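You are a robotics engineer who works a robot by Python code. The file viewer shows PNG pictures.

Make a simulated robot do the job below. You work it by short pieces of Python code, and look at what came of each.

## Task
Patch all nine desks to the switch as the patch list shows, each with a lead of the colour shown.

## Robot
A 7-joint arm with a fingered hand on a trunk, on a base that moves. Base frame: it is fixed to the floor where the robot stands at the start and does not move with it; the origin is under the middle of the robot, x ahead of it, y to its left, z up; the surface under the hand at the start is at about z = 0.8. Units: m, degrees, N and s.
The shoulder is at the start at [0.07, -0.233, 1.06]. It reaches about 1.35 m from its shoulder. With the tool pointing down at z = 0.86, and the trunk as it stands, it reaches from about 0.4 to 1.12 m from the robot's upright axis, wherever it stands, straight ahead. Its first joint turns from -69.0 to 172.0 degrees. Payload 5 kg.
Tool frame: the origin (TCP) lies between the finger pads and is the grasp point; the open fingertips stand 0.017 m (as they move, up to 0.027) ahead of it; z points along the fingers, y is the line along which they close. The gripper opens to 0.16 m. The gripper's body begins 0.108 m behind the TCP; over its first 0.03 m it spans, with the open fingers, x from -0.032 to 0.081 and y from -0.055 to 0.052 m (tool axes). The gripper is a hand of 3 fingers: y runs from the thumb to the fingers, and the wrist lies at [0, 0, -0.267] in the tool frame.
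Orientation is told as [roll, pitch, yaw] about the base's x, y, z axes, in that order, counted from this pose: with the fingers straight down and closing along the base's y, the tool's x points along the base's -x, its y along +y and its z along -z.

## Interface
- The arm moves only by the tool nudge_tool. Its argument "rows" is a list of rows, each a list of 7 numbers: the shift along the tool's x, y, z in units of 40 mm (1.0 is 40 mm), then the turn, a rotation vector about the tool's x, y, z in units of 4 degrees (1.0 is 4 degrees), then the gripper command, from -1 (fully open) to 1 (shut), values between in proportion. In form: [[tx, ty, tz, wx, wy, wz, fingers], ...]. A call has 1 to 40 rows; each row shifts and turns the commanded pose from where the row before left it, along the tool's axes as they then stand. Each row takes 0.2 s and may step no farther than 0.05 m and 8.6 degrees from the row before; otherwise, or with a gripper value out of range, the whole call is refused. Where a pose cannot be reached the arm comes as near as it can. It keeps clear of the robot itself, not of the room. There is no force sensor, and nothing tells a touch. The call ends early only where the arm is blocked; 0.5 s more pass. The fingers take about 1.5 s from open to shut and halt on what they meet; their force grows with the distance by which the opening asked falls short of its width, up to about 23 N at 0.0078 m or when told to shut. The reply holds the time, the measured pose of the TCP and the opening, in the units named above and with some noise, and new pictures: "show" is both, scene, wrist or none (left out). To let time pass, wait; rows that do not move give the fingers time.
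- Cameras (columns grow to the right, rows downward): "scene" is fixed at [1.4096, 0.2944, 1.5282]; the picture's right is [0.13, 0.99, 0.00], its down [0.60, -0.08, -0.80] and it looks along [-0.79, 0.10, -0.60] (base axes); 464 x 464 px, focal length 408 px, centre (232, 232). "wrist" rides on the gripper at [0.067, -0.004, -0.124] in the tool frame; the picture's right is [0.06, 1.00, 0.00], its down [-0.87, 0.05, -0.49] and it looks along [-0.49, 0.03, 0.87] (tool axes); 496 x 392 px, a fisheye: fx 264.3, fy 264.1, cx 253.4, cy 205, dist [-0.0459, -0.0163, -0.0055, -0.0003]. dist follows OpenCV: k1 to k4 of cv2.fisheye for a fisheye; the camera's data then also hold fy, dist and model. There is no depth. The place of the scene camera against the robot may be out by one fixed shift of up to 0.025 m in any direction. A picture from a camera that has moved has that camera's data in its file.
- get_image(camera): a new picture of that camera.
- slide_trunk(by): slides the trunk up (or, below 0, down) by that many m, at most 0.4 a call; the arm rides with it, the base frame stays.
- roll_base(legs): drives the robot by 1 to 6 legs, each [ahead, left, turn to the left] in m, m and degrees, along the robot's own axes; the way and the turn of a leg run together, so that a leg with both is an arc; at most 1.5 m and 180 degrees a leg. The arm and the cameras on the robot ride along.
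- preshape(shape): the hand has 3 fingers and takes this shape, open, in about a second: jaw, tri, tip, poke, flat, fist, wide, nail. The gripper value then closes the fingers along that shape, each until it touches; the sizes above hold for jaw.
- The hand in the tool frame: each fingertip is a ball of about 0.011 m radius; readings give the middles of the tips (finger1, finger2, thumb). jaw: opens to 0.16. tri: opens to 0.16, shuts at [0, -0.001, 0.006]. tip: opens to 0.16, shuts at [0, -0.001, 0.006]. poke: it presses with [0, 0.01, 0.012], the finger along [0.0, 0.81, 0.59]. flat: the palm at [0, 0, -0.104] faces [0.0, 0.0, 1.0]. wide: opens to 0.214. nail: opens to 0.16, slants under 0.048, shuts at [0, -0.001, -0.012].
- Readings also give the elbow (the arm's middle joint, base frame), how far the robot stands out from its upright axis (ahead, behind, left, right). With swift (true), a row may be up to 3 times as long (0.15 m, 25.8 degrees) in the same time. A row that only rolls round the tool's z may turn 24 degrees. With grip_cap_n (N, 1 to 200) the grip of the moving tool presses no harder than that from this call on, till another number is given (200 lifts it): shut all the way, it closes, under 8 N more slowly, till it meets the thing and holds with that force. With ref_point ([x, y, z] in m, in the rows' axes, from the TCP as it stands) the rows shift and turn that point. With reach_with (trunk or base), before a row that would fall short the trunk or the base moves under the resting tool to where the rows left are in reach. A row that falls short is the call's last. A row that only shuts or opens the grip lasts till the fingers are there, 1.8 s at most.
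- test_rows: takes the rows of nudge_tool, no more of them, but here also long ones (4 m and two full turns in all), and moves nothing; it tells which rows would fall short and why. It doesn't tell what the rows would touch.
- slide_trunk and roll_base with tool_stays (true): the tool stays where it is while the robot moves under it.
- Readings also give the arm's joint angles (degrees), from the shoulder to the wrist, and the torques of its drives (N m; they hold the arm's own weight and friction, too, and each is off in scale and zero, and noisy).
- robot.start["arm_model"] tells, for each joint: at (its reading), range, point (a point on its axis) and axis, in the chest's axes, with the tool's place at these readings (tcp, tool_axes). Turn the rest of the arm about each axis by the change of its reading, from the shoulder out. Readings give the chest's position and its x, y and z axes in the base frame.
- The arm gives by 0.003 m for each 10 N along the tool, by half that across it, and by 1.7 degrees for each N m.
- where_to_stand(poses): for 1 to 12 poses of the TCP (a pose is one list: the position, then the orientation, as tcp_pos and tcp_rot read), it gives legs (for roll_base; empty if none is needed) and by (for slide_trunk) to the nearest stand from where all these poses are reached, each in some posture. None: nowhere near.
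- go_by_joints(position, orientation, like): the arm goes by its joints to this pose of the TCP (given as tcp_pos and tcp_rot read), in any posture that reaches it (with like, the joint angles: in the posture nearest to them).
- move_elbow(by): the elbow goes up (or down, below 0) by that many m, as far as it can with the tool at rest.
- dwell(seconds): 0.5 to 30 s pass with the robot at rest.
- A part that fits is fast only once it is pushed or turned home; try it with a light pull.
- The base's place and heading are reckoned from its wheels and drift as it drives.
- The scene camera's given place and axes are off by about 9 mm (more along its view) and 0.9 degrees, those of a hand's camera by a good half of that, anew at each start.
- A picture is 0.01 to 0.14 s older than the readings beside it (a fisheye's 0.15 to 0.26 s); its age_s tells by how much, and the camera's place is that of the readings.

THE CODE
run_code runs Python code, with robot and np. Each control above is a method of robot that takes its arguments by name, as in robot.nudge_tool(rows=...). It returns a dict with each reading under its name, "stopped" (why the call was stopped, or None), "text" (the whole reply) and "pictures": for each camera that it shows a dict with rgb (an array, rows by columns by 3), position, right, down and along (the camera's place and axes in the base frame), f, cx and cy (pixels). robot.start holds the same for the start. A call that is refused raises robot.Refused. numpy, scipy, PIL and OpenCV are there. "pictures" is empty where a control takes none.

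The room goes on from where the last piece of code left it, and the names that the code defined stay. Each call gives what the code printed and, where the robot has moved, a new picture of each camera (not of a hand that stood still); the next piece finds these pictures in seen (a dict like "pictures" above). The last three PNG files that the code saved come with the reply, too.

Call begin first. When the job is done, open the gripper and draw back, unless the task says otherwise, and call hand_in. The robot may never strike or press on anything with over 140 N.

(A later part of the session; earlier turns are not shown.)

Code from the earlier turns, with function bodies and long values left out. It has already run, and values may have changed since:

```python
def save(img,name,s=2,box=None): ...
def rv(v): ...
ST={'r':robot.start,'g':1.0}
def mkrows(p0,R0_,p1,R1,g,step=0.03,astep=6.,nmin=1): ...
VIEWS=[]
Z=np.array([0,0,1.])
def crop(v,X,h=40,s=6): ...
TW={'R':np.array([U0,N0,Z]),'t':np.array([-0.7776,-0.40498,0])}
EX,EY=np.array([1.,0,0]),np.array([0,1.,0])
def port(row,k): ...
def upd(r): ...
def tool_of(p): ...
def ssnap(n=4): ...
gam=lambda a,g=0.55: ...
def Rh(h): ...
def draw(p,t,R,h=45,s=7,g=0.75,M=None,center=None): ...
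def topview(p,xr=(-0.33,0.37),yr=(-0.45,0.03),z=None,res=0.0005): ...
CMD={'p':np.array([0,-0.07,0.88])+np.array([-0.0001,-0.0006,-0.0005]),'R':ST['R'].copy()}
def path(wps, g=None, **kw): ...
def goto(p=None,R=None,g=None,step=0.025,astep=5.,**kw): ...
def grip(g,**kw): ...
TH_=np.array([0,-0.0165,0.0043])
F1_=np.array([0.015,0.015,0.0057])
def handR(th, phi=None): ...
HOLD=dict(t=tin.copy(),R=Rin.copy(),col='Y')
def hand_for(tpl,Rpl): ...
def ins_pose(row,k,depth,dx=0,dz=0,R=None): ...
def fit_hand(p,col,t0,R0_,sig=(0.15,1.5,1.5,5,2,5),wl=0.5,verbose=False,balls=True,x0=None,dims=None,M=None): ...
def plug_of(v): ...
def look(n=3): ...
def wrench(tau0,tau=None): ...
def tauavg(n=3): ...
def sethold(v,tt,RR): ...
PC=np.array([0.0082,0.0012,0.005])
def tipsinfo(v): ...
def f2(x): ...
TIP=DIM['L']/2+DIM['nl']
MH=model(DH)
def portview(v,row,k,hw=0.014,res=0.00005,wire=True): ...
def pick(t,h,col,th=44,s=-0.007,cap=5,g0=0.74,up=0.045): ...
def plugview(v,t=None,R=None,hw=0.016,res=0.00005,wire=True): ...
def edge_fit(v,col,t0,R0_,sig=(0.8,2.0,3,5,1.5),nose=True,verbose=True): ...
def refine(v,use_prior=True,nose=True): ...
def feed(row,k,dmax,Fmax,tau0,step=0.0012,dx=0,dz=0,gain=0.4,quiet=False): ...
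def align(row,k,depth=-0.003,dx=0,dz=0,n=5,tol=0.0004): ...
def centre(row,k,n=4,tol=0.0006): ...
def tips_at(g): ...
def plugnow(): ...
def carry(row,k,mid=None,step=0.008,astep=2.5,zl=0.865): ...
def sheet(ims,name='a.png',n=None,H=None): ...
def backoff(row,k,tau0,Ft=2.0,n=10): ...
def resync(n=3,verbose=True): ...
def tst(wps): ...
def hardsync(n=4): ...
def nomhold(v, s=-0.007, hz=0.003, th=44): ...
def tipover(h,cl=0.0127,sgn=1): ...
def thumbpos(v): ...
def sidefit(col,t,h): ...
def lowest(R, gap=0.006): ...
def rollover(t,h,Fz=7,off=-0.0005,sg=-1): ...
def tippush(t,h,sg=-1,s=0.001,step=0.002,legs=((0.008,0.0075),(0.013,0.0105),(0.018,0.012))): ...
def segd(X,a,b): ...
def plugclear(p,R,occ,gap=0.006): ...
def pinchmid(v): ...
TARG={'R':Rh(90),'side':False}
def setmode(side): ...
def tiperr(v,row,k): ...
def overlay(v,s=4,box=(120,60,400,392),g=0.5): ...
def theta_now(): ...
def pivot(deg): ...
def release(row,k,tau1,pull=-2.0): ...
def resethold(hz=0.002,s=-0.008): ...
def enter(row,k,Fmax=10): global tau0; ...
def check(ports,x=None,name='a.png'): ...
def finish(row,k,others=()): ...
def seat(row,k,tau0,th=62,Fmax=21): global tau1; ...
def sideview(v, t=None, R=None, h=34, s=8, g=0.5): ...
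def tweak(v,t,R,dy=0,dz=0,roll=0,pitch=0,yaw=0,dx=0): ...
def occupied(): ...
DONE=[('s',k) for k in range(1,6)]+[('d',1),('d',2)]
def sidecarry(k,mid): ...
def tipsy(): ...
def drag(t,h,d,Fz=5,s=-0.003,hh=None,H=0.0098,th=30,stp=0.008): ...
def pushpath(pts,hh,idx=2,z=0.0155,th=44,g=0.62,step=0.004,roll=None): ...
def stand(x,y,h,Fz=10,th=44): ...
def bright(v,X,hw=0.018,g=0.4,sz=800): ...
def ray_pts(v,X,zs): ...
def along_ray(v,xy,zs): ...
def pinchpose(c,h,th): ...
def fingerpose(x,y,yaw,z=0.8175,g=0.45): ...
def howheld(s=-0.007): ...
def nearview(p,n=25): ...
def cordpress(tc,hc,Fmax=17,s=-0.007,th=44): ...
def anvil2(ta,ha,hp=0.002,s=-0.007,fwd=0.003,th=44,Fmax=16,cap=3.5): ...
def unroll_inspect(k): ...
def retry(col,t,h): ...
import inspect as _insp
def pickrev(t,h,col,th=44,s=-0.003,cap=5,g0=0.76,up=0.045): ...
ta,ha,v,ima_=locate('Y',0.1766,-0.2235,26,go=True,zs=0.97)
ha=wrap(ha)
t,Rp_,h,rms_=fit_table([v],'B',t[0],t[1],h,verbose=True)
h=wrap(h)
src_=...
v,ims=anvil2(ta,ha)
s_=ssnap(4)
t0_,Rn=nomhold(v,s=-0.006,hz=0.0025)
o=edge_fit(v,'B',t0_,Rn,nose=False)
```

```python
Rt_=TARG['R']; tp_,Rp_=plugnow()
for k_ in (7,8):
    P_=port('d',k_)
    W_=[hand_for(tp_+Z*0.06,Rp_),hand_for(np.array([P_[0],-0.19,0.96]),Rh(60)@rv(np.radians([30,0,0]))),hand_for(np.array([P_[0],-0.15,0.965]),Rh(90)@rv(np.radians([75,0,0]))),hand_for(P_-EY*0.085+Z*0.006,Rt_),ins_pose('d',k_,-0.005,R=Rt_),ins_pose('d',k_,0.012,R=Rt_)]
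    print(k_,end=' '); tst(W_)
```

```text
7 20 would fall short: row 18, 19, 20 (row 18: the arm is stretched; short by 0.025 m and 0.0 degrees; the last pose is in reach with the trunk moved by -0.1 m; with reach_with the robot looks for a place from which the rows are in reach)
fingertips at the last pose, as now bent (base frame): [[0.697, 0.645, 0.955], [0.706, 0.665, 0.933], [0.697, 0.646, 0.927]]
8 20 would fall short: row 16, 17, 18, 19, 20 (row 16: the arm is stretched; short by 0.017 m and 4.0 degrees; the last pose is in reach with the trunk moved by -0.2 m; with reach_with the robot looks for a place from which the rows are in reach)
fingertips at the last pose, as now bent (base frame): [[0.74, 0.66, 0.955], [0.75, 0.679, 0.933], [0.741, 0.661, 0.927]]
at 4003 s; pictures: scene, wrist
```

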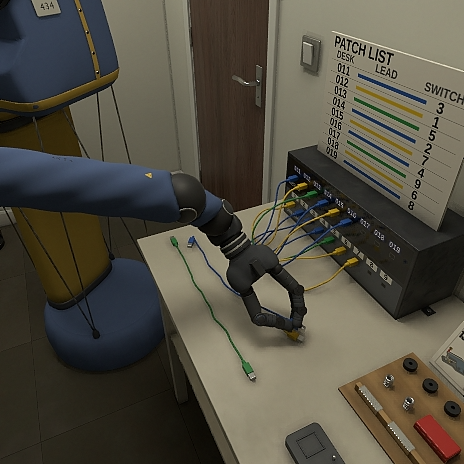

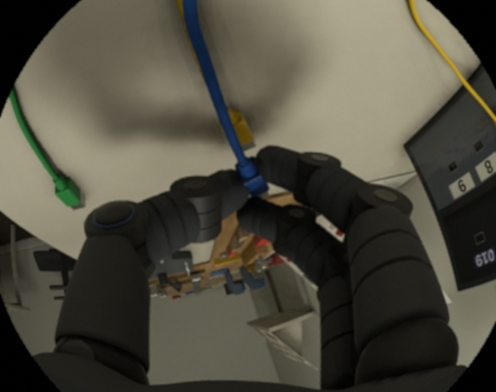

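```python
W_=[hand_for(tp_+Z*0.04,Rp_),hand_for(np.array([0.14,-0.19,0.95]),Rh(60)@rv(np.radians([25,0,0])))]
tst(W_)
path([(w_[0],w_[1],0.008,2.5) for w_ in W_])
r_=robot.slide_trunk(by=-0.17,tool_stays=True); upd(r_); print(r_['text'])
hardsync()
k_=7; P_=port('d',k_)
W_=[hand_for(np.array([P_[0],-0.15,0.965]),Rh(90)@rv(np.radians([75,0,0]))),hand_for(P_-EY*0.085+Z*0.006,Rt_),ins_pose('d',k_,-0.005,R=Rt_),ins_pose('d',k_,0.03,R=Rt_)]
tst(W_)
print('elbow in panel frame',TW['R']@np.array(r_['elbow'])+TW['t'])
```

```text
7 every row is in reach
fingertips at the last pose, as now bent (base frame): [[0.783, 0.493, 0.956], [0.812, 0.503, 0.961], [0.809, 0.489, 0.945]]
time: 4011.0
tcp_pos: [0.8031, 0.4891, 0.9541]
tcp_rot: [51.9, -19.1, 31.8]
finger_gap: 0.0013
shape: jaw
fingertips: [[0.0146, 0.0137, 0.006], [-0.0153, 0.0052, 0.0044], [-0.0003, -0.0101, 0.0036]]
joint angles: [75.6, 59.8, -78.8, 94.5, -37.4, 9.2, 49.9]
joint torques: [44.05, 8.59, 20.53, 2.42, 3.15, 0.73, -0.13]
elbow: [0.8339, -0.215, 1.1847]
trunk travel left (down, up): [-0.644, 0.296]
robot x, y, heading: [0.0439, -0.145, 56.4]
stands out: [0.979, 0.28, 0.28, 0.795]
chest position: [0.0524, -0.1415, 1.2561]
chest axes: [[0.5538, 0.8326, -0.0043], [-0.8326, 0.5539, 0.0053], [0.0067, 0.0006, 1.0]]
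13 every row is in reach
fingertips at the last pose, as now bent (base frame): [[0.692, 0.663, 0.957], [0.701, 0.683, 0.935], [0.692, 0.665, 0.929]]
elbow in panel frame [-0.0549 -0.8771  1.1843]
at 4013 s; pictures: scene, wrist
```

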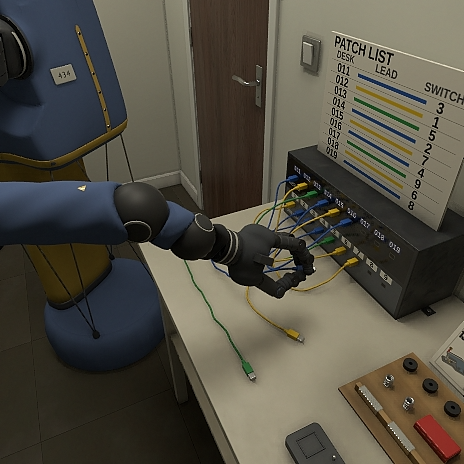

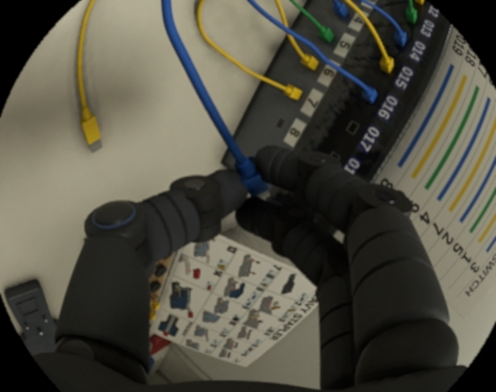

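```python
v=sidecarry(7,[(0.10,-0.15,0.965,90,75)])
print(ST['r']['joint angles'],TW['R']@np.array(ST['r']['elbow'])+TW['t'])
t0_,R0n_=plug_of(v)
o=edge_fit(v,'B',t0_,R0n_,nose=False)
sheet([sideview(v),sideview(v,o[0],o[1])],'b.png',H=600)
```

```text
[(np.float64(22.7), 'tpip', 'scord', 7), (np.float64(29.0), 'tnail', 'd', 6)]
resync [ 2.3 -0.1  1. ] [ 0.2   0.23 -0.29]
aligned 8 [ 0.03  0.12 -0.05] [ 0.  -0.1  0. ]
8 [-0.1 -2.8 -0.1]
[73.6, 22.2, -86.7, 29.5, -45.2, 91.3, 59.3] [-0.0683 -0.5243  1.1059]
edge fit [-0.5  -0.25 -0.09 -3.37  0.41] tip shift [-0.04 -0.32  1.18] fr0.0 fr0.0 fr0.1 fr-0.1 re-0.3 re0.2 re0.0 re-0.1 re-0.0
at 4029 s; pictures: scene, wrist, a.png, b.png
```

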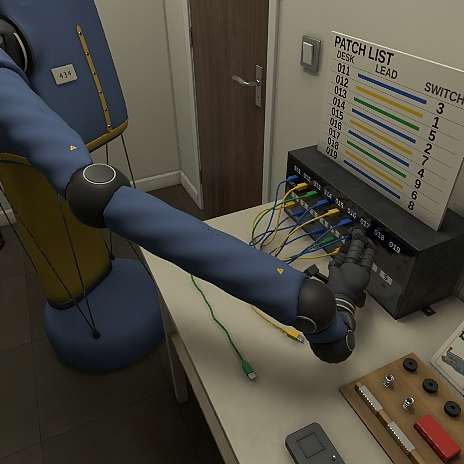

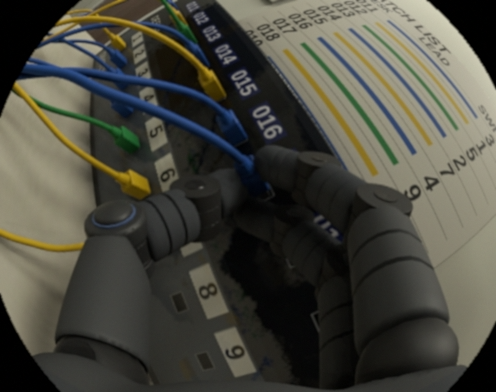

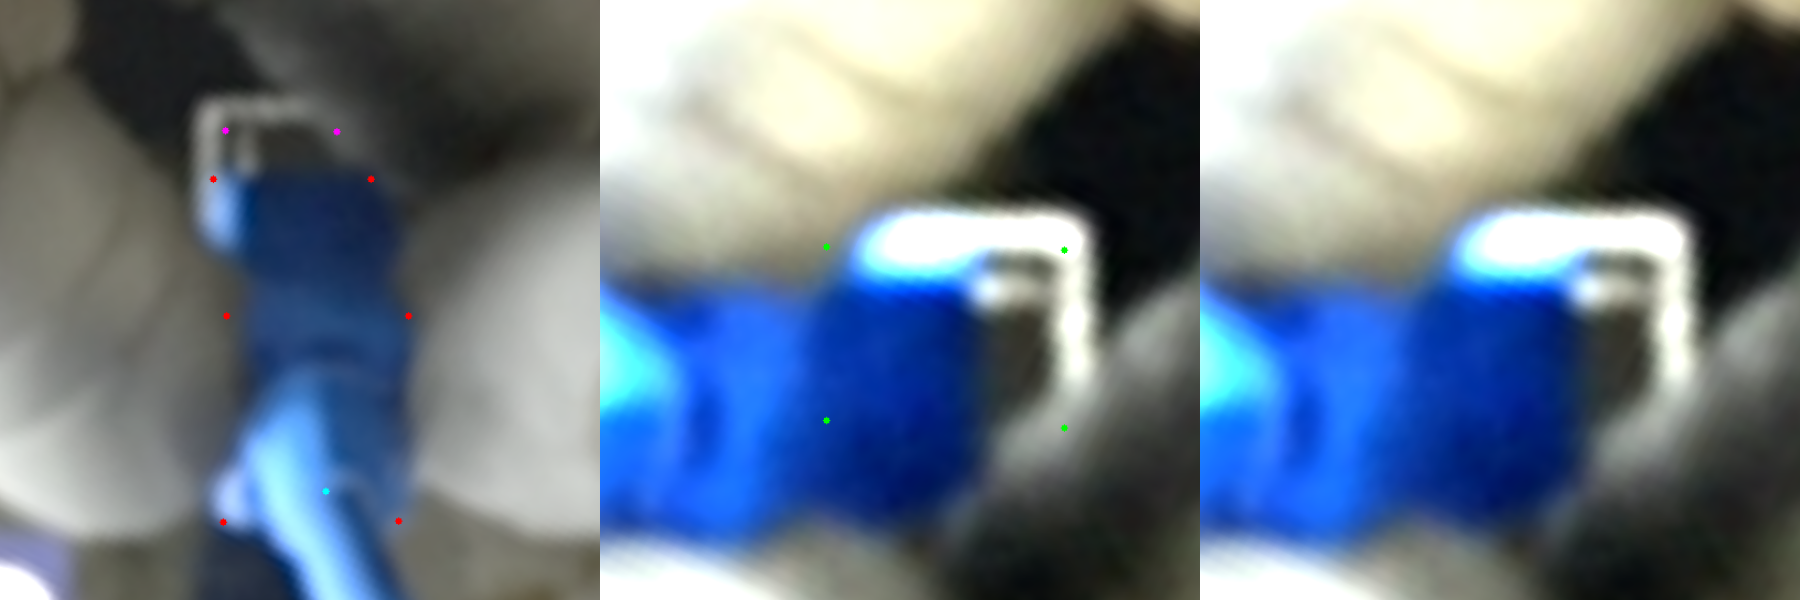

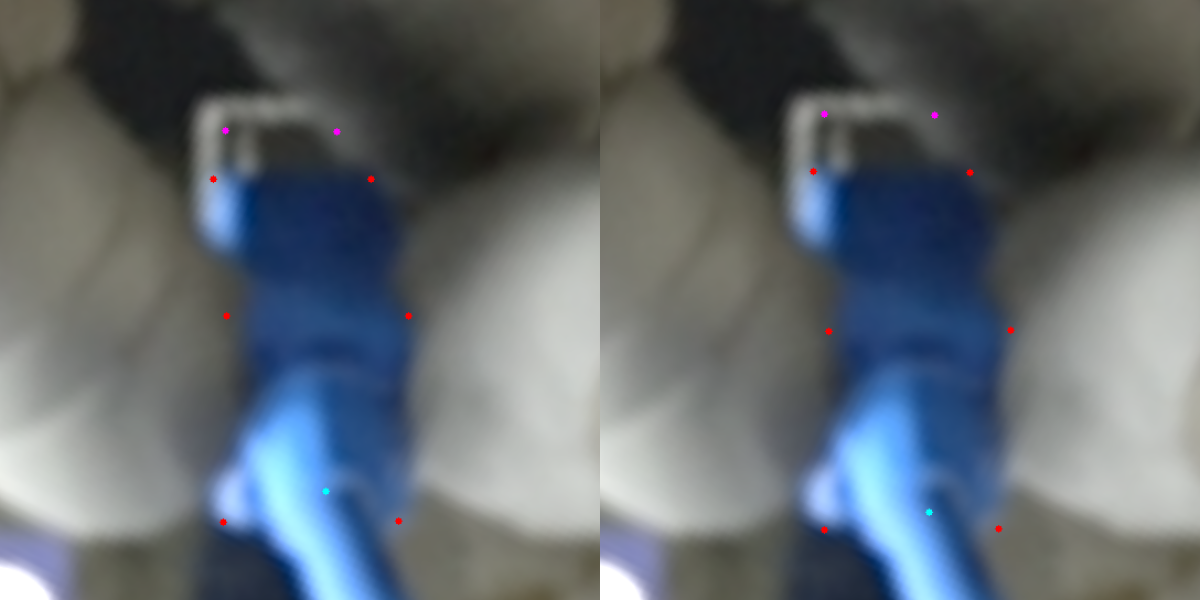

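```python
tweak(v,*plug_of(v),dy=-0.3,yaw=-1.0); align('d',7)
tau0=tauavg(3)
feed('d',7,0.0055,9,tau0)
tipsy()
v=look(10); sheet([sideview(v),portview(v,'d',7)],H=600)
```

```text
aligned 8 [ 0.19 -0.22 -0.06] [ 0.1 -0.  -0.4]
feed (0.4 -2.9 -0.2|-0 -0 -0) (0.5 -1.3 0.7|-0 -0 -0) (1.3 -1.0 0.4|-0 0 -0) (-0.2 1.0 0.4|1 1 1) (-0.2 1.0 0.5|1 0 2) (-0.2 1.9 -0.5|1 2 -1) (0.0 3.0 -0.3|1 3 -0) (-0.0 3.9 -0.3|1 4 -0) (-0.2 4.2 -0.2|1 7 -1) (-0.2 4.5 -0.0|2 11 -2)
tip centres y [-26.6 -11.3 -25. ] nail y [-18.1  -2.8 -16.4]
at 4046 s; pictures: scene, wrist, a.png
```

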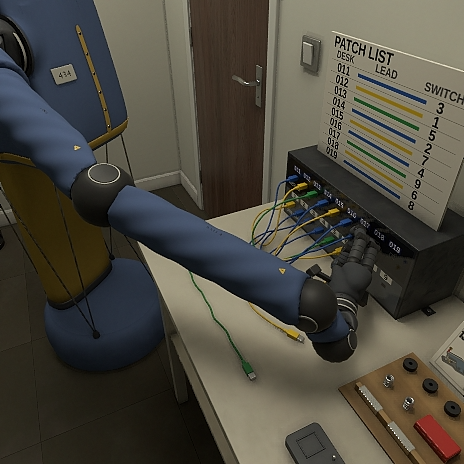

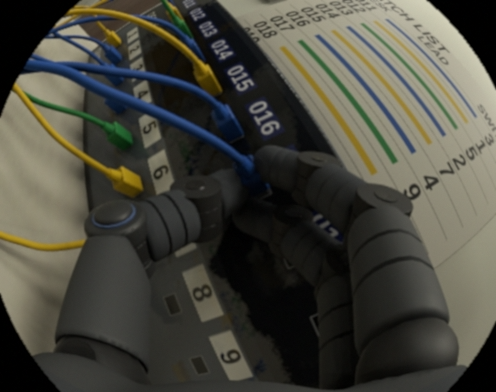

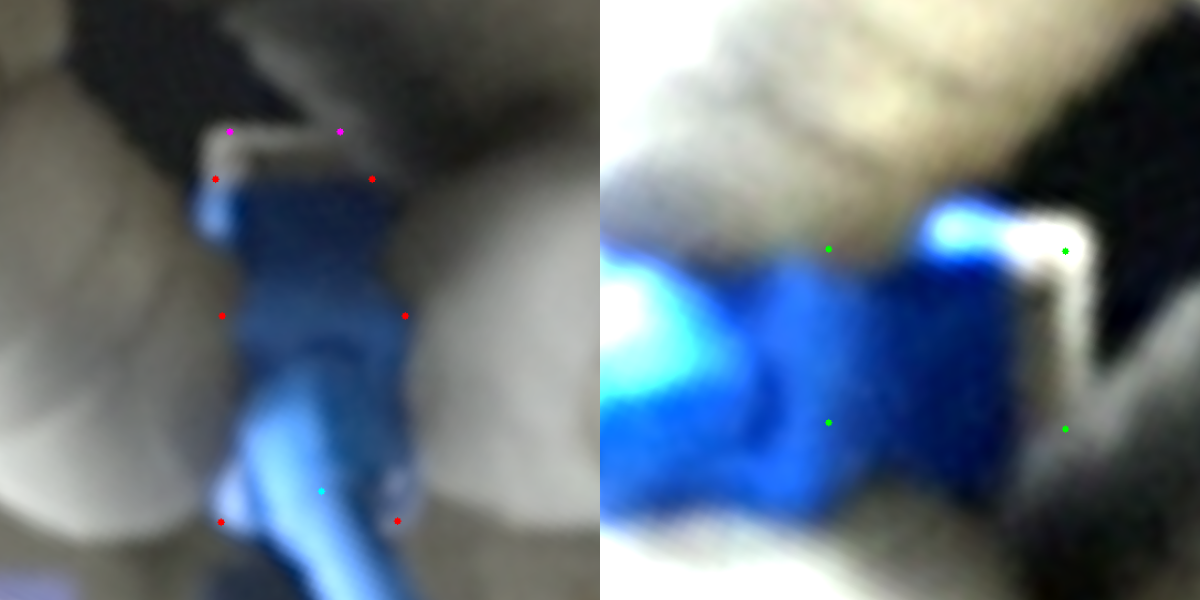

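```python
backoff('d',7,tau0,2)
pivot(55-theta_now())
centre('d',7)
tau1=tauavg(3)
feed('d',7,0.0058,6.5,tau1,step=0.001)
backoff('d',7,tau1,1.5)
tipsy()
v=look(10); print(np.round(tiperr(v,'d',7)[0]*1000,1),np.round(wrench(tau1,tauavg(3)),1)); sheet([sideview(v),portview(v,'d',7)],H=600)
```

```text
backoff F [-1.5  1.3  1.5]
centred 10 [-0.3  3.8 -0.2]
feed (-0.3 3.8 -0.2|-0 -0 -0) (0.1 3.8 -0.1|0 0 0) (1.0 4.1 0.5|1 3 1) (0.9 4.2 0.3|0 4 0) (0.7 5.3 0.2|0 6 0) (1.3 6.6 0.0|1 8 -0)
backoff F [-0.8 -1.5  0.6]
tip centres y [-25.  -13.8 -23.1] nail y [-15.2  -4.  -13.4]
[0.5 5.8 0.5] [-0.4 -1.5  0.5]
at 4069 s; pictures: scene, wrist, a.png
```

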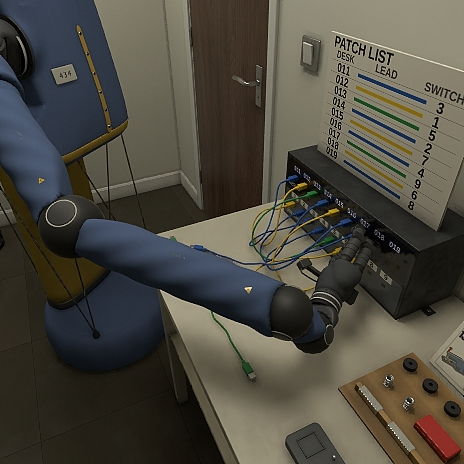

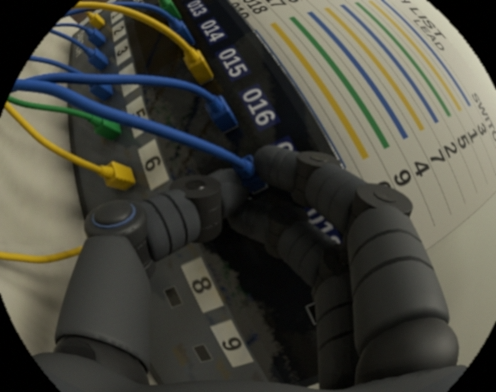

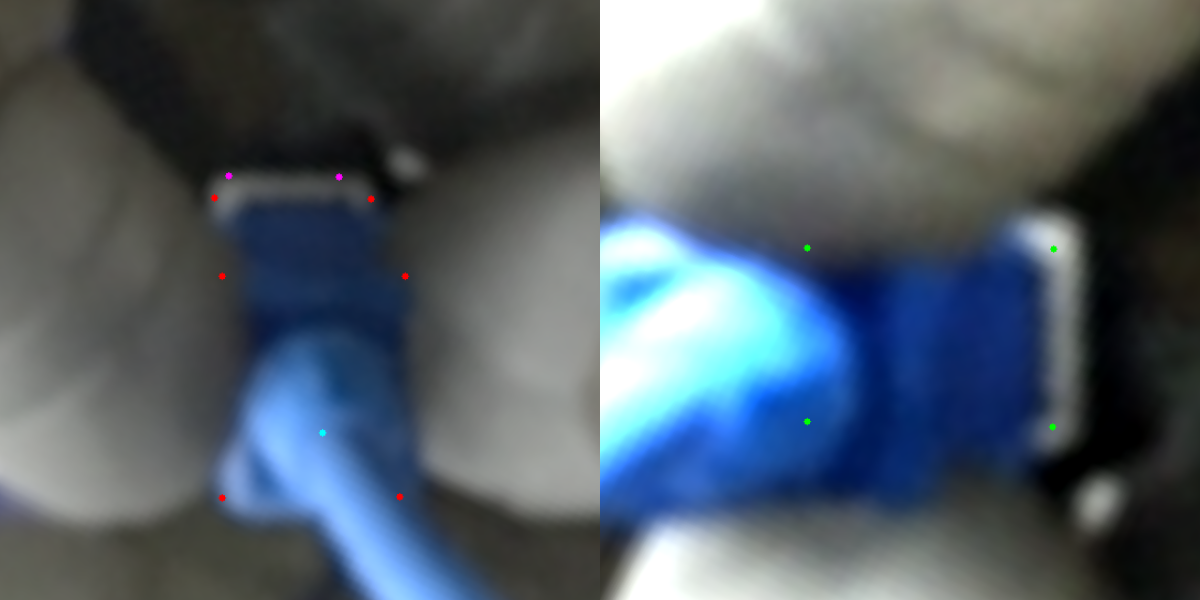

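```python
goto(CMD['p']+EY*0.0007,step=0.0007)
grip(0.86,grip_cap_n=200)
v1_=look(6)
grip(0.74)
v2_=look(6)
path([(CMD['p']+EX*0.012-EY*0.002,CMD['R'],0.003,3),(CMD['p']+EX*0.04-EY*0.012,CMD['R'],0.006,3)])
v3_=look(6)
P_=port('d',7)-EY*0.018
sheet([gam(crop(v_,P_,50,6),0.55) for v_ in (v1_,v2_,v3_)],H=600)
```

```text
at 4075 s; pictures: scene, wrist, a.png
```

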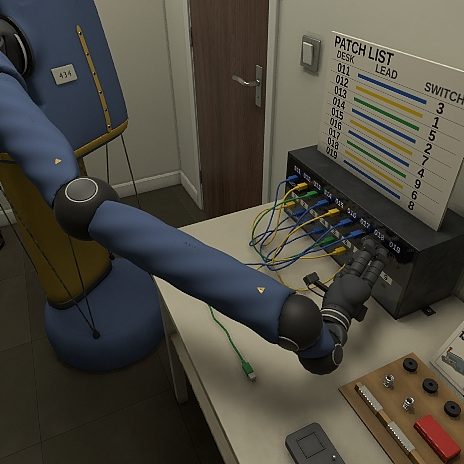

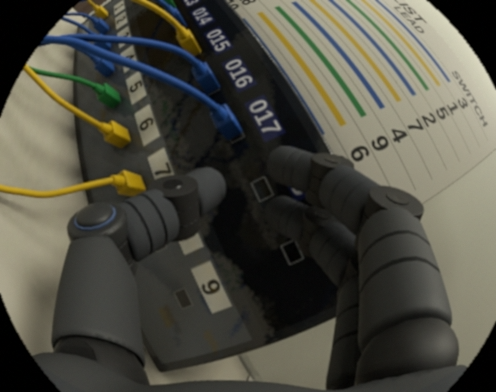

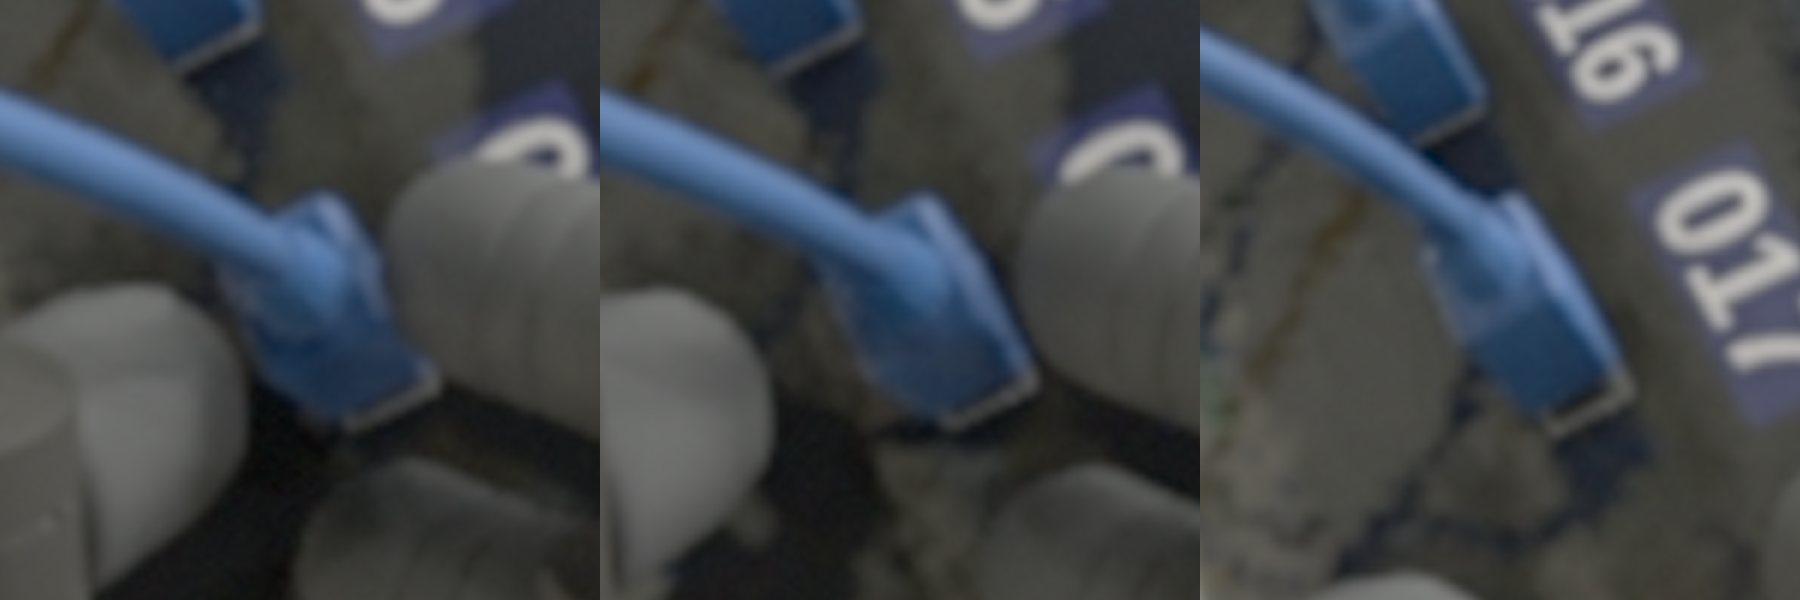

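```python
a_=CMD['p']+np.array([0.01,-0.06,0.04]); setmode(False)
W_=[(CMD['p']+np.array([0.01,-0.03,0.01]),CMD['R']),(a_,CMD['R']),(np.array([0.13,-0.09,1.02]),Rh(90)@handR(44))]
tst(W_)
path([(w_[0],w_[1],0.012,4) for w_ in W_])
r_=robot.slide_trunk(by=0.17,tool_stays=True); upd(r_); hardsync(3)
print(r_['joint angles'])
P_=port('d',7)
def regpose(P,depth,s=-0.007,hz=0.0005,th=44):
    R=Rh(90)@handR(th); tp=P+EY*(depth-TIP); m=(F1_+TH_)/2
    return tp+Rh(90)@np.array([s,-0.0016,hz])-R@m,R,tp
print(TIP,F1_,TH_,PC)
pg_,Rg_,tp_=regpose(P_,0.006)
goto(pg_+Z*0.035-EY*0.006,Rg_,g=0.76,step=0.012); resync(2)
v=look(6)
t1_,R1_,d_,rms_=fit_hand(v,'B',tp_,Rh(90),sig=(3,0.7,0.7,2,3,2),verbose=True)
print('depth',(t1_+R1_[:,0]*TIP-P_)*1000)
sheet([draw(v,t1_,R1_,40,7,M=MH)])
```

```text
15 every row is in reach
fingertips at the last pose, as now bent (base frame): [[0.728, 0.581, 1.013], [0.733, 0.604, 1.032], [0.771, 0.593, 1.009]]
[83.8, 44.5, -96.3, 82.1, -36.8, 10.3, 12.3]
0.02445 [0.015  0.015  0.0057] [ 0.     -0.0165  0.0043] [0.0082 0.0012 0.005 ]
resync [ 0.8  0.  -1.5] [-0.29 -0.2   0.03]
hand fit [-3.42  1.13  1.82  2.37 -2.15 -2.25 -0.54 -0.73] rms 0.26 tip shift [-3.45  0.15  2.71]
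depth [-0.1541  2.5484  2.7121]
at 4090 s; pictures: scene, wrist, a.png
```

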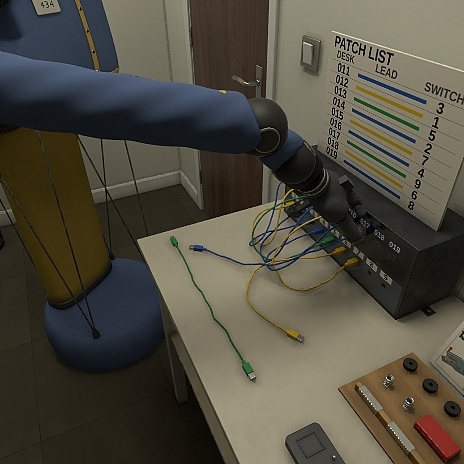

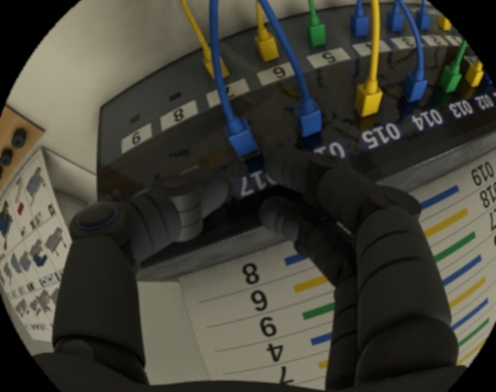

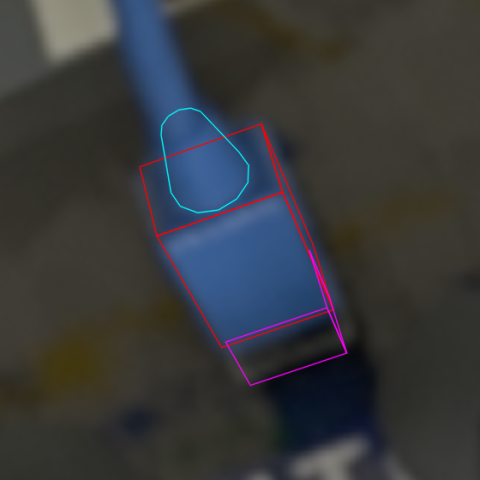

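```python
t1_,R1_,d_,rms_=fit_hand(v,'B',tp_-Z*0.0008,Rh(90)@rv(np.radians([0,-2,0])),sig=(3,0.7,0.05,1,0.5,2),verbose=True)
dep_=(t1_+R1_[:,0]*TIP-P_)[1]; print('depth',dep_*1000,t1_-P_)
dep_=float(np.clip(dep_,0.004,0.0065))
pg_,Rg_,tp_=regpose(P_,dep_,s=-0.0075,hz=-0.0003)
tp_[0]+=np.clip(t1_[0]-P_[0],-0.0015,0.0015); tgt_=tp_+Rh(90)@np.array([-0.0075,-0.0004,-0.0003])
goto(pg_+Z*0.016-EY*0.002,Rg_,step=0.006)
for dz_ in (0.014,0.007,0.0,0.0):
    v=look(2); e_=tgt_+Z*dz_-pinchmid(v); print(v.get('nf'),np.round(e_*1000,1))
    goto(CMD['p']+e_*[0.8,0.8,0.9],step=0.002)
v=look(6); print(np.round((pinchmid(v)-tgt_)*1000,1)); tipsy()
sheet([draw(v,tp_,Rh(90),44,7,M=MH)],H=600)
```

```text
hand fit [ 0.48  0.64  0.02  2.23 -0.6  -2.13 -0.02 -0.5 ] rms 0.28 tip shift [ 0.46 -0.28  0.26]
depth 6.434386456673054 [-0.0006 -0.018  -0.0008]
7 [-2.3  5.5 -6.9]
7 [-2.2  5.4 -8.7]
7 [-1.3  5.  -8.8]
9 [-1.2  4.7 -1.5]
RESYNC [  3.7267 -19.4206   8.8712]
Traceback (most recent call last):
  File "code266", line 9, in <module>
    goto(CMD['p']+e_*[0.8,0.8,0.9],step=0.002)
    ~~~~^^^^^^^^^^^^^^^^^^^^^^^^^^^^^^^^^^^^^^
  File "code31", line 22, in goto
    def goto(p=None,R=None,g=None,step=0.025,astep=5.,**kw): return path([(p,R,step,astep)],g,**kw)
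                                                                    ~~~~^^^^^^^^^^^^^^^^^^^^^^^^^^^
  File "code31", line 21, in path
    return send(rows,**kw)
  File "code115", line 19, in send
    ST['halt']=True; raise RuntimeError('move fell short or was stopped')
                     ^^^^^^^^^^^^^^^^^^^^^^^^^^^^^^^^^^^^^^^^^^^^^^^^^^^^
RuntimeError: move fell short or was stopped
at 4099 s; pictures: scene, wrist
```

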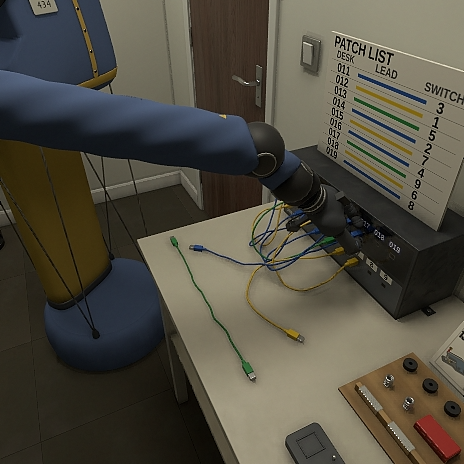

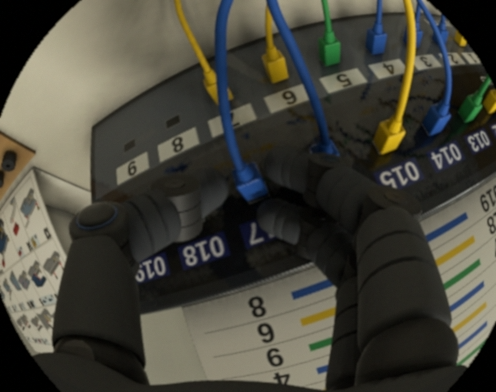

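```python
tauA_=np.array(ST['r']['joint torques']); print(ST['r']['text'])
ST['halt']=False; ST['bad']=False
tipsy()
pA_=ST['p'].copy()
r_=robot.nudge_tool(rows=[list(map(float,r)) for r in mkrows(CMD['p'],CMD['R'],CMD['p']-EY*0.012+Z*0.004,CMD['R'],ST['g'],0.004,3)]); upd(r_)
print('moved',np.round((ST['p']-pA_)*1000,1),'force released',np.round(wrench(np.array(r_['joint torques']),tauA_),1))
tipsy()
```

```text
time: 4098.8
tcp_pos: [0.7002, 0.6359, 0.9541]
tcp_rot: [25.1, -38.6, 75.7]
finger_gap: 0.0208
shape: jaw
fingertips: [[0.0141, 0.0199, 0.0065], [-0.0148, 0.0172, 0.0037], [0.0002, -0.0207, 0.0045]]
joint angles: [78.0, 37.7, -95.8, 77.0, -32.4, 7.3, 10.9]
joint torques: [55.52, -28.24, 24.93, 7.44, 10.27, 0.91, 0.08]
elbow: [0.7895, -0.0063, 1.3262]
joints allow a turn about the tool's z of: [210.0, -210.0]
trunk travel left (down, up): [-0.814, 0.126]
robot x, y, heading: [0.044, -0.1451, 56.3]
stands out: [1.048, 0.28, 0.28, 0.645]
chest position: [0.0529, -0.1467, 1.4272]
chest axes: [[0.5543, 0.8323, -0.0009], [-0.8323, 0.5543, 0.0074], [0.0066, -0.0034, 1.0]]
tip centres y [-27.1 -10.9 -30.5] nail y [-18.7  -2.5 -22. ]
moved [ 0.6 -1.1 -0.3] force released [  7.2  19.6 -10. ]
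tip centres y [-28.6 -11.5 -32.4] nail y [-20.2  -3.1 -24. ]
at 4101 s; pictures: scene, wrist
```

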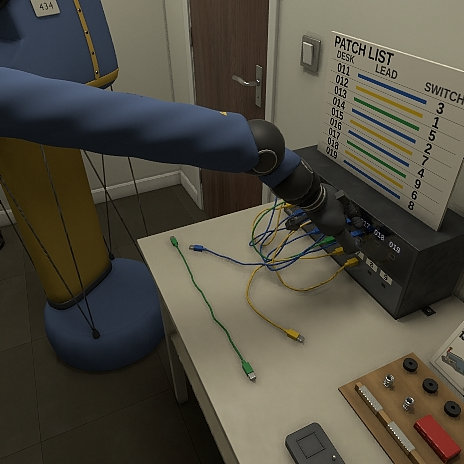

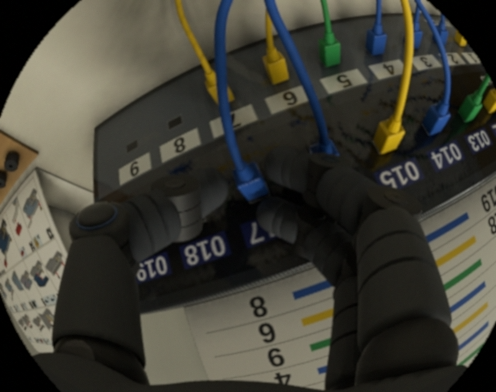

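```python
pA_=ST['p'].copy()
r_=robot.nudge_tool(rows=[list(map(float,r)) for r in mkrows(CMD['p'],CMD['R'],CMD['p']-EY*0.016+Z*0.012+EX*0.002,CMD['R'],ST['g'],0.004,3)]); upd(r_)
print('moved',np.round((ST['p']-pA_)*1000,1),'force released',np.round(wrench(tauavg(3),tauA_),1))
tipsy(); hardsync()
v=look(6); print(v.get('nf'),np.round((tool_of(v)[0]-CMD['p'])*1000,1),ST['r']['robot x, y, heading'])
t1_,R1_,d_,rms_=fit_hand(v,'B',tp_-Z*0.0008,Rh(90)@rv(np.radians([0,-2,0])),sig=(3,0.7,0.05,1,0.5,2),verbose=True)
print('depth',(t1_+R1_[:,0]*TIP-P_)*1000)
sheet([draw(v,t1_,R1_,44,7,M=MH)],H=600)
for th_ in (44,52,58,62,66):
    R_=Rh(90)@handR(th_)
    print(th_,[np.round(((tips_at(g_)-(tips_at(g_)[0]+tips_at(g_)[2])/2)@R_.T)[:,1]*1000,1).tolist() for g_ in (0.76,0.8,0.88)])
```

```text
moved [-1.6 -8.1  8.2] force released [  1.4  45.  -15.3]
tip centres y [-35.9 -17.1 -39.5] nail y [-27.6  -8.8 -31.2]
7 [ 0.6  0.4 -0.8] [0.0439, -0.145, 56.4]
hand fit [ 0.9  -0.44  0.02  0.25 -0.81 -2.1   1.12 -0.3 ] rms 0.28 tip shift [ 0.88 -1.33  0.37]
depth [0.6911 7.2851 0.4529]
44 [[1.4, 21.2, -1.4], [0.9, 20.8, -0.9], [0.0, 19.9, -0.0]]
52 [[1.1, 18.2, -1.1], [0.7, 17.8, -0.7], [-0.0, 17.1, 0.0]]
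58 [[0.9, 15.7, -0.9], [0.6, 15.4, -0.6], [-0.1, 14.7, 0.1]]
62 [[0.7, 13.9, -0.7], [0.5, 13.6, -0.5], [-0.1, 13.1, 0.1]]
66 [[0.6, 12.1, -0.6], [0.3, 11.8, -0.3], [-0.1, 11.4, 0.1]]
at 4107 s; pictures: scene, wrist, a.png
```

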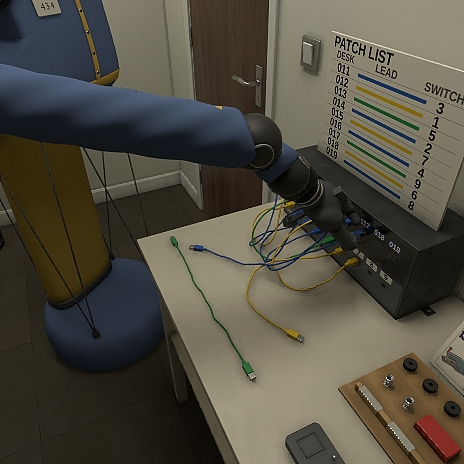

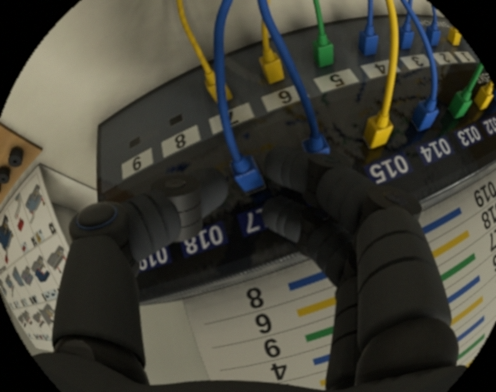

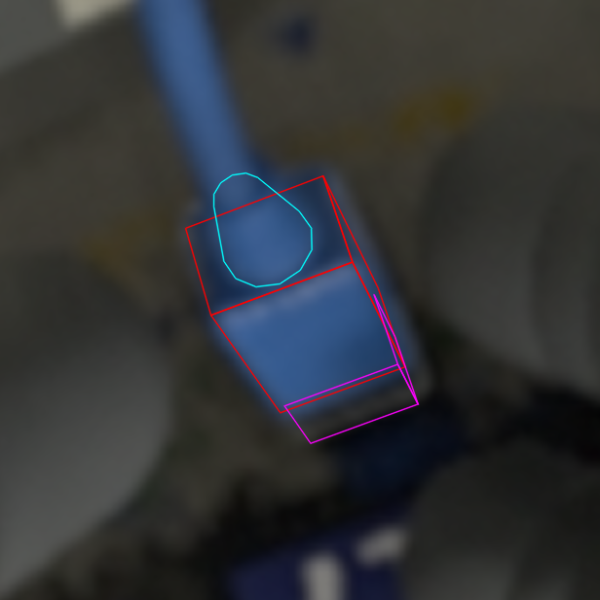

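```python
def creep(tgt,tau,steps,Fstop=6):
    for dz in steps:
        v=look(2); e=tgt+np.array(dz)-pinchmid(v); F=wrench(tau,tauavg(2)); a,B=tool_of(v); T=a+np.array(v['tips'])@B.T
        print(v.get('nf'),np.round(e*1000,1),'F',np.round(F,1),'idle y %.1f'%(T[1,1]*1000))
        if np.abs(F).max()>Fstop: print('contact'); return v
        goto(CMD['p']+np.clip(e*0.85,-0.008,0.008),step=0.002)
    return look(4)
pg_,Rg_,tp_=regpose(P_,0.0065,s=-0.0085,hz=-0.0003,th=64)
tgt_=tp_+Rh(90)@np.array([-0.0085,-0.0004,-0.0003])
goto(CMD['p']+Z*0.012-EY*0.002,step=0.004)
goto(pg_+Z*0.024-EY*0.005,Rg_,step=0.006,astep=2.5); resync(2)
tau0=tauavg(3)
v=creep(tgt_,tau0,[(0,-0.003,0.017),(0,-0.002,0.010),(0,-0.002,0.003),(0,-0.001,0),(0,0,0)])
print(np.round((pinchmid(v)-tgt_)*1000,1),np.round(wrench(tau0,tauavg(2)),1)); tipsy()
sheet([draw(v,tp_,Rh(90),44,7,M=MH)],H=600)
```

```text
resync [ 1.   0.3 -0.4] [ 0.   -0.4  -0.09]
8 [-1.5  1.3 -6.7] F [ 0.1 -0.2 -0. ] idle y -18.1
8 [-0.7  1.5 -8.2] F [ 0.  -0.4  0. ] idle y -17.4
8 [ 0.6 -0.5 -8.7] F [ 0.  -0.4  0. ] idle y -15.4
9 [-0.1  1.4 -3. ] F [ 0.  -1.2  0.4] idle y -16.4
9 [ 0.3  2.1 -1. ] F [-0.1 -0.7  0.1] idle y -16.0
[-0.2 -0.1 -0. ] [-0.2 -1.   0.4]
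tip centres y [-25.3 -14.  -27.7] nail y [-14.5  -3.2 -16.9]
at 4127 s; pictures: scene, wrist, a.png
```

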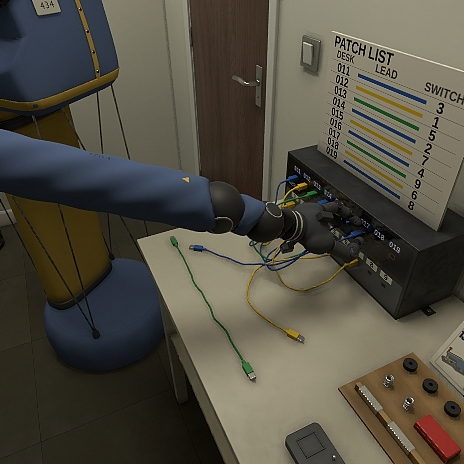

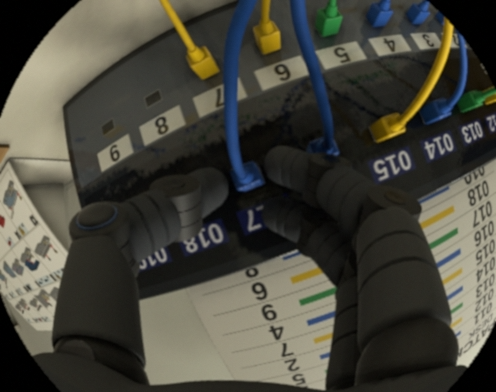

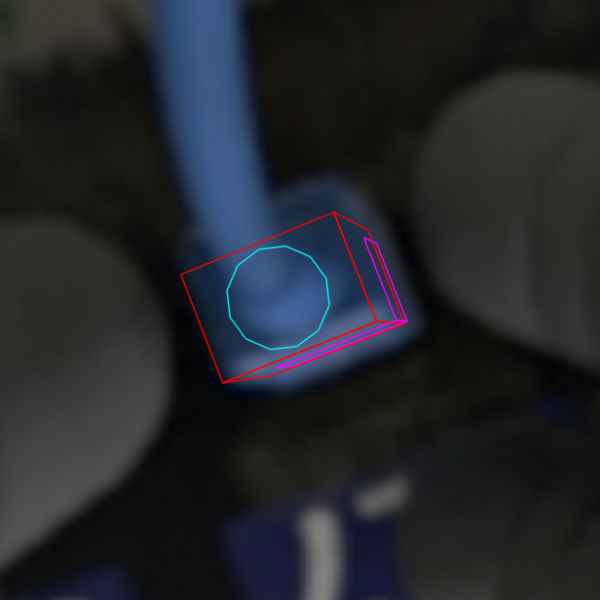

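```python
goto(CMD['p']+EY*0.001,step=0.001)
grip(0.84); grip(1,grip_cap_n=6); v=look(2); print('tips %.1f'%(1000*np.linalg.norm(v['tips'][0]-v['tips'][2])),np.round(wrench(tau0),1))
grip(1,grip_cap_n=200); v=look(4); print('tips %.1f'%(1000*np.linalg.norm(v['tips'][0]-v['tips'][2])),np.round(wrench(tau0),1)); tipsy()
HOLD['col']='B'; sethold(v,tp_-Z*0.0004,Rh(90)); tipsinfo(v); print(theta_now())
im1_=plugview(v)
goto(CMD['p']-EY*0.001,step=0.001)
pivot(47-theta_now())
v=look(4); print(np.round(tiperr(v,'d',7)[0]*1000,1),np.round(wrench(tau0,tauavg(2)),1)); tipsy(); im2_=plugview(v)
tau1=tauavg(3); log_=[]
for i_ in range(10):
    goto(CMD['p']-EY*0.002,step=0.001); v=look(2); e_=tiperr(v,'d',7)[0]; F_=wrench(tau1); log_.append('(%.1f|%.0f %.0f %.0f)'%(e_[1]*1000,*F_))
    if e_[1]<-0.004 or F_[1]<-12: break
print(' '.join(log_))
v=look(12); tipsinfo(v); sheet([im1_,im2_,plugview(v)])
```

```text
tips 33.3 [-0.3 -1.1  0.5]
tips 30.8 [-1.9 -0.5  0.6]
tip centres y [-25.1 -20.2 -26. ] nail y [-14.4  -9.4 -15.2]
tips in plug frame [[-7.1, 16.2, -0.1], [-2.1, -9.5, 20.9], [-7.9, -14.5, 1.7]] gap 0.0065
64.21088063581401
[0.  5.7 0.6] [-3.  -1.4 -3. ]
tip centres y [-25.1 -15.3 -26.9] nail y [-16.3  -6.5 -18.1]
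(5.3|1 -1 -1) (4.0|0 -4 0) (-0.7|2 4 1) (-2.5|4 1 3) (-4.4|3 2 3)
tips in plug frame [[-8.2, 15.6, -0.1], [3.6, -9.5, 18.4], [-6.4, -14.3, 1.6]] gap 0.0033
at 4146 s; pictures: scene, wrist, a.png
```

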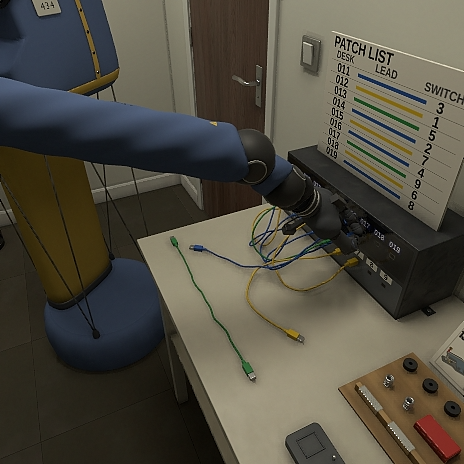

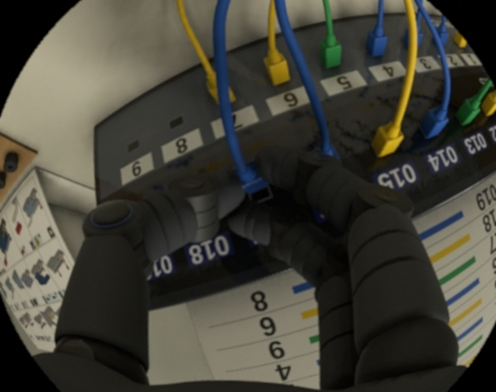

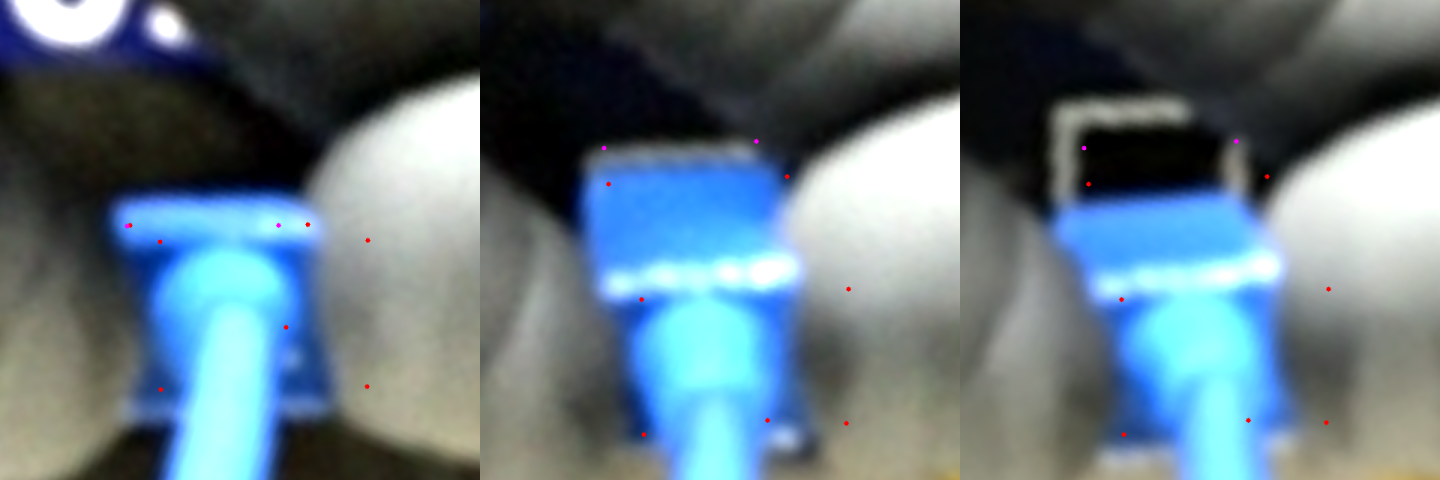

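```python
goto(CMD['p']-EY*0.012,step=0.004)
v=look(16); t0_,R0n_=plug_of(v)
tweak(v,t0_,R0n_,dy=2.0,pitch=8,dz=-0.5)
im1_=plugview(v)
o=edge_fit(v,'B',*plug_of(v),nose=False); sethold(v,o[0],o[1]); tipsinfo(v); print(theta_now())
sheet([im1_,plugview(v)],H=640)
```

```text
edge fit [ 0.15 -0.46 -0.96 -1.8  -0.18] tip shift [-0.01  0.08  0.31] fr0.1 fr0.0 fr0.0 fr-0.1 re0.0 re-0.0 re-0.1 re0.1 re-0.1 re0.2
tips in plug frame [[-8.2, 13.5, 0.2], [1.6, -12.0, 19.4], [-6.5, -16.5, 1.6]] gap 0.0033
53.22581623192545
at 4147 s; pictures: scene, wrist, a.png
```

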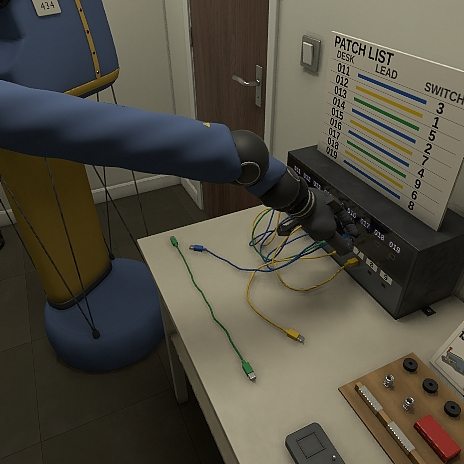

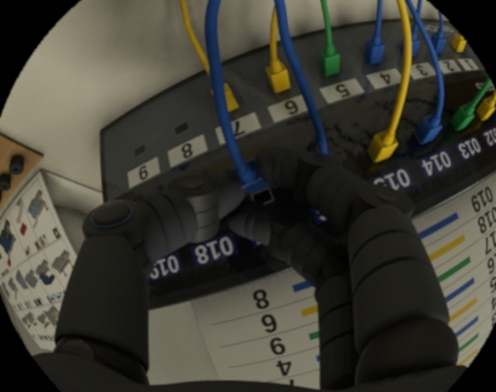

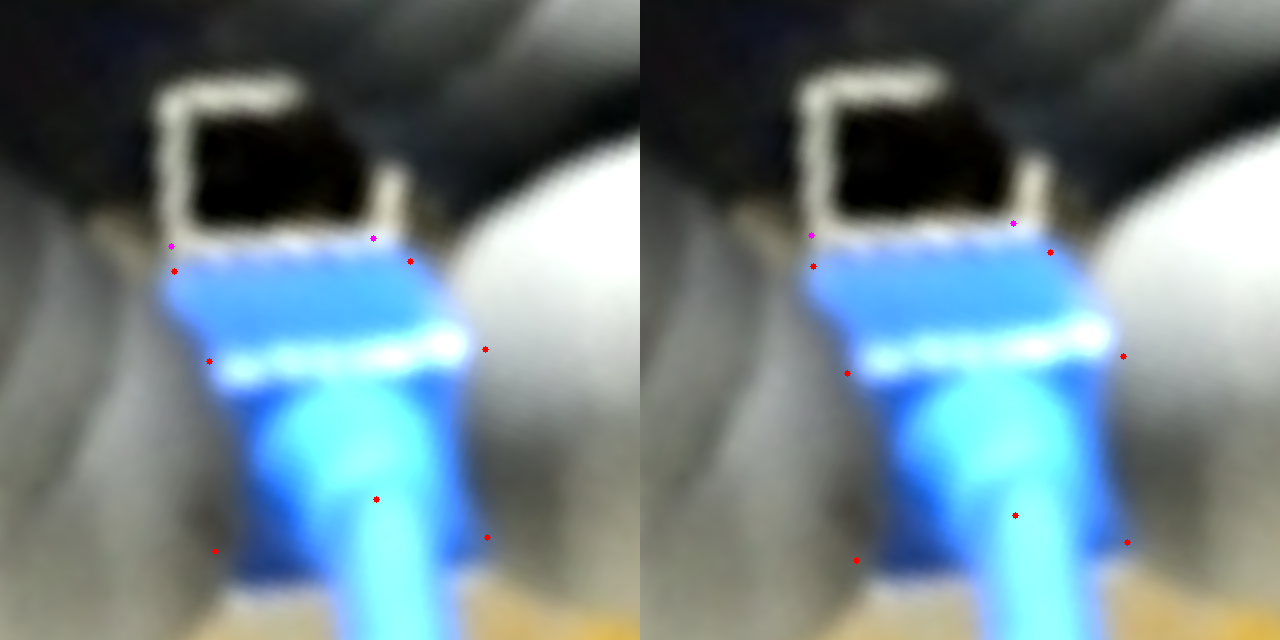

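```python
print(plugclear(*ins_pose('s',8,0.0),DONE))
carry('s',8,mid=[(0.125,-0.07,0.944,90),(0.138,-0.085,0.90,90)],zl=0.9)
resync(2)
v=look(16); refine(v,nose=False); im1_=plugview(v)
align('s',8)
v=look(12); refine(v,nose=False); align('s',8); v=look(12)
print(theta_now())
sheet([im1_,plugview(v),portview(v,'s',8)],H=600)
```

```text
[(np.float64(11.3), 'dip', 's', 7), (np.float64(11.4), 'dip', 'scord', 7), (np.float64(15.4), 'ball', 's', 7)]
resync [-1.8 -1.   0.6] [ 0.02  0.25 -0.09]
edge fit [ 0.02 -0.04 -0.81  1.09 -0.09] tip shift [-0.   -0.02 -0.51] fr-0.0 fr0.1 fr-0.0 fr-0.0 re0.1 re0.0 re0.0 re-0.1 re-0.2 re0.2
tips in plug frame [[-7.4, 13.3, 0.0], [0.9, -12.5, 18.3], [-7.4, -16.6, 1.5]] gap 0.0036
aligned 5 [-0.17 -0.22  0.05] [0.1 0.1 0.2]
edge fit [ 0.01  0.03 -1.03 -0.04 -0.07] tip shift [-0.   -0.01  0.05] fr-0.1 fr0.1 fr-0.0 fr-0.0 re0.0 re0.1 re-0.0 re-0.1 re-0.2 re0.2
tips in plug frame [[-7.4, 13.3, 0.0], [0.9, -12.5, 18.2], [-7.3, -16.6, 1.5]] gap 0.0036
aligned 4 [ 0.27  0.41 -0.33] [ 0.3  0.1 -0.3]
54.332021729684925
at 4163 s; pictures: scene, wrist, a.png
```

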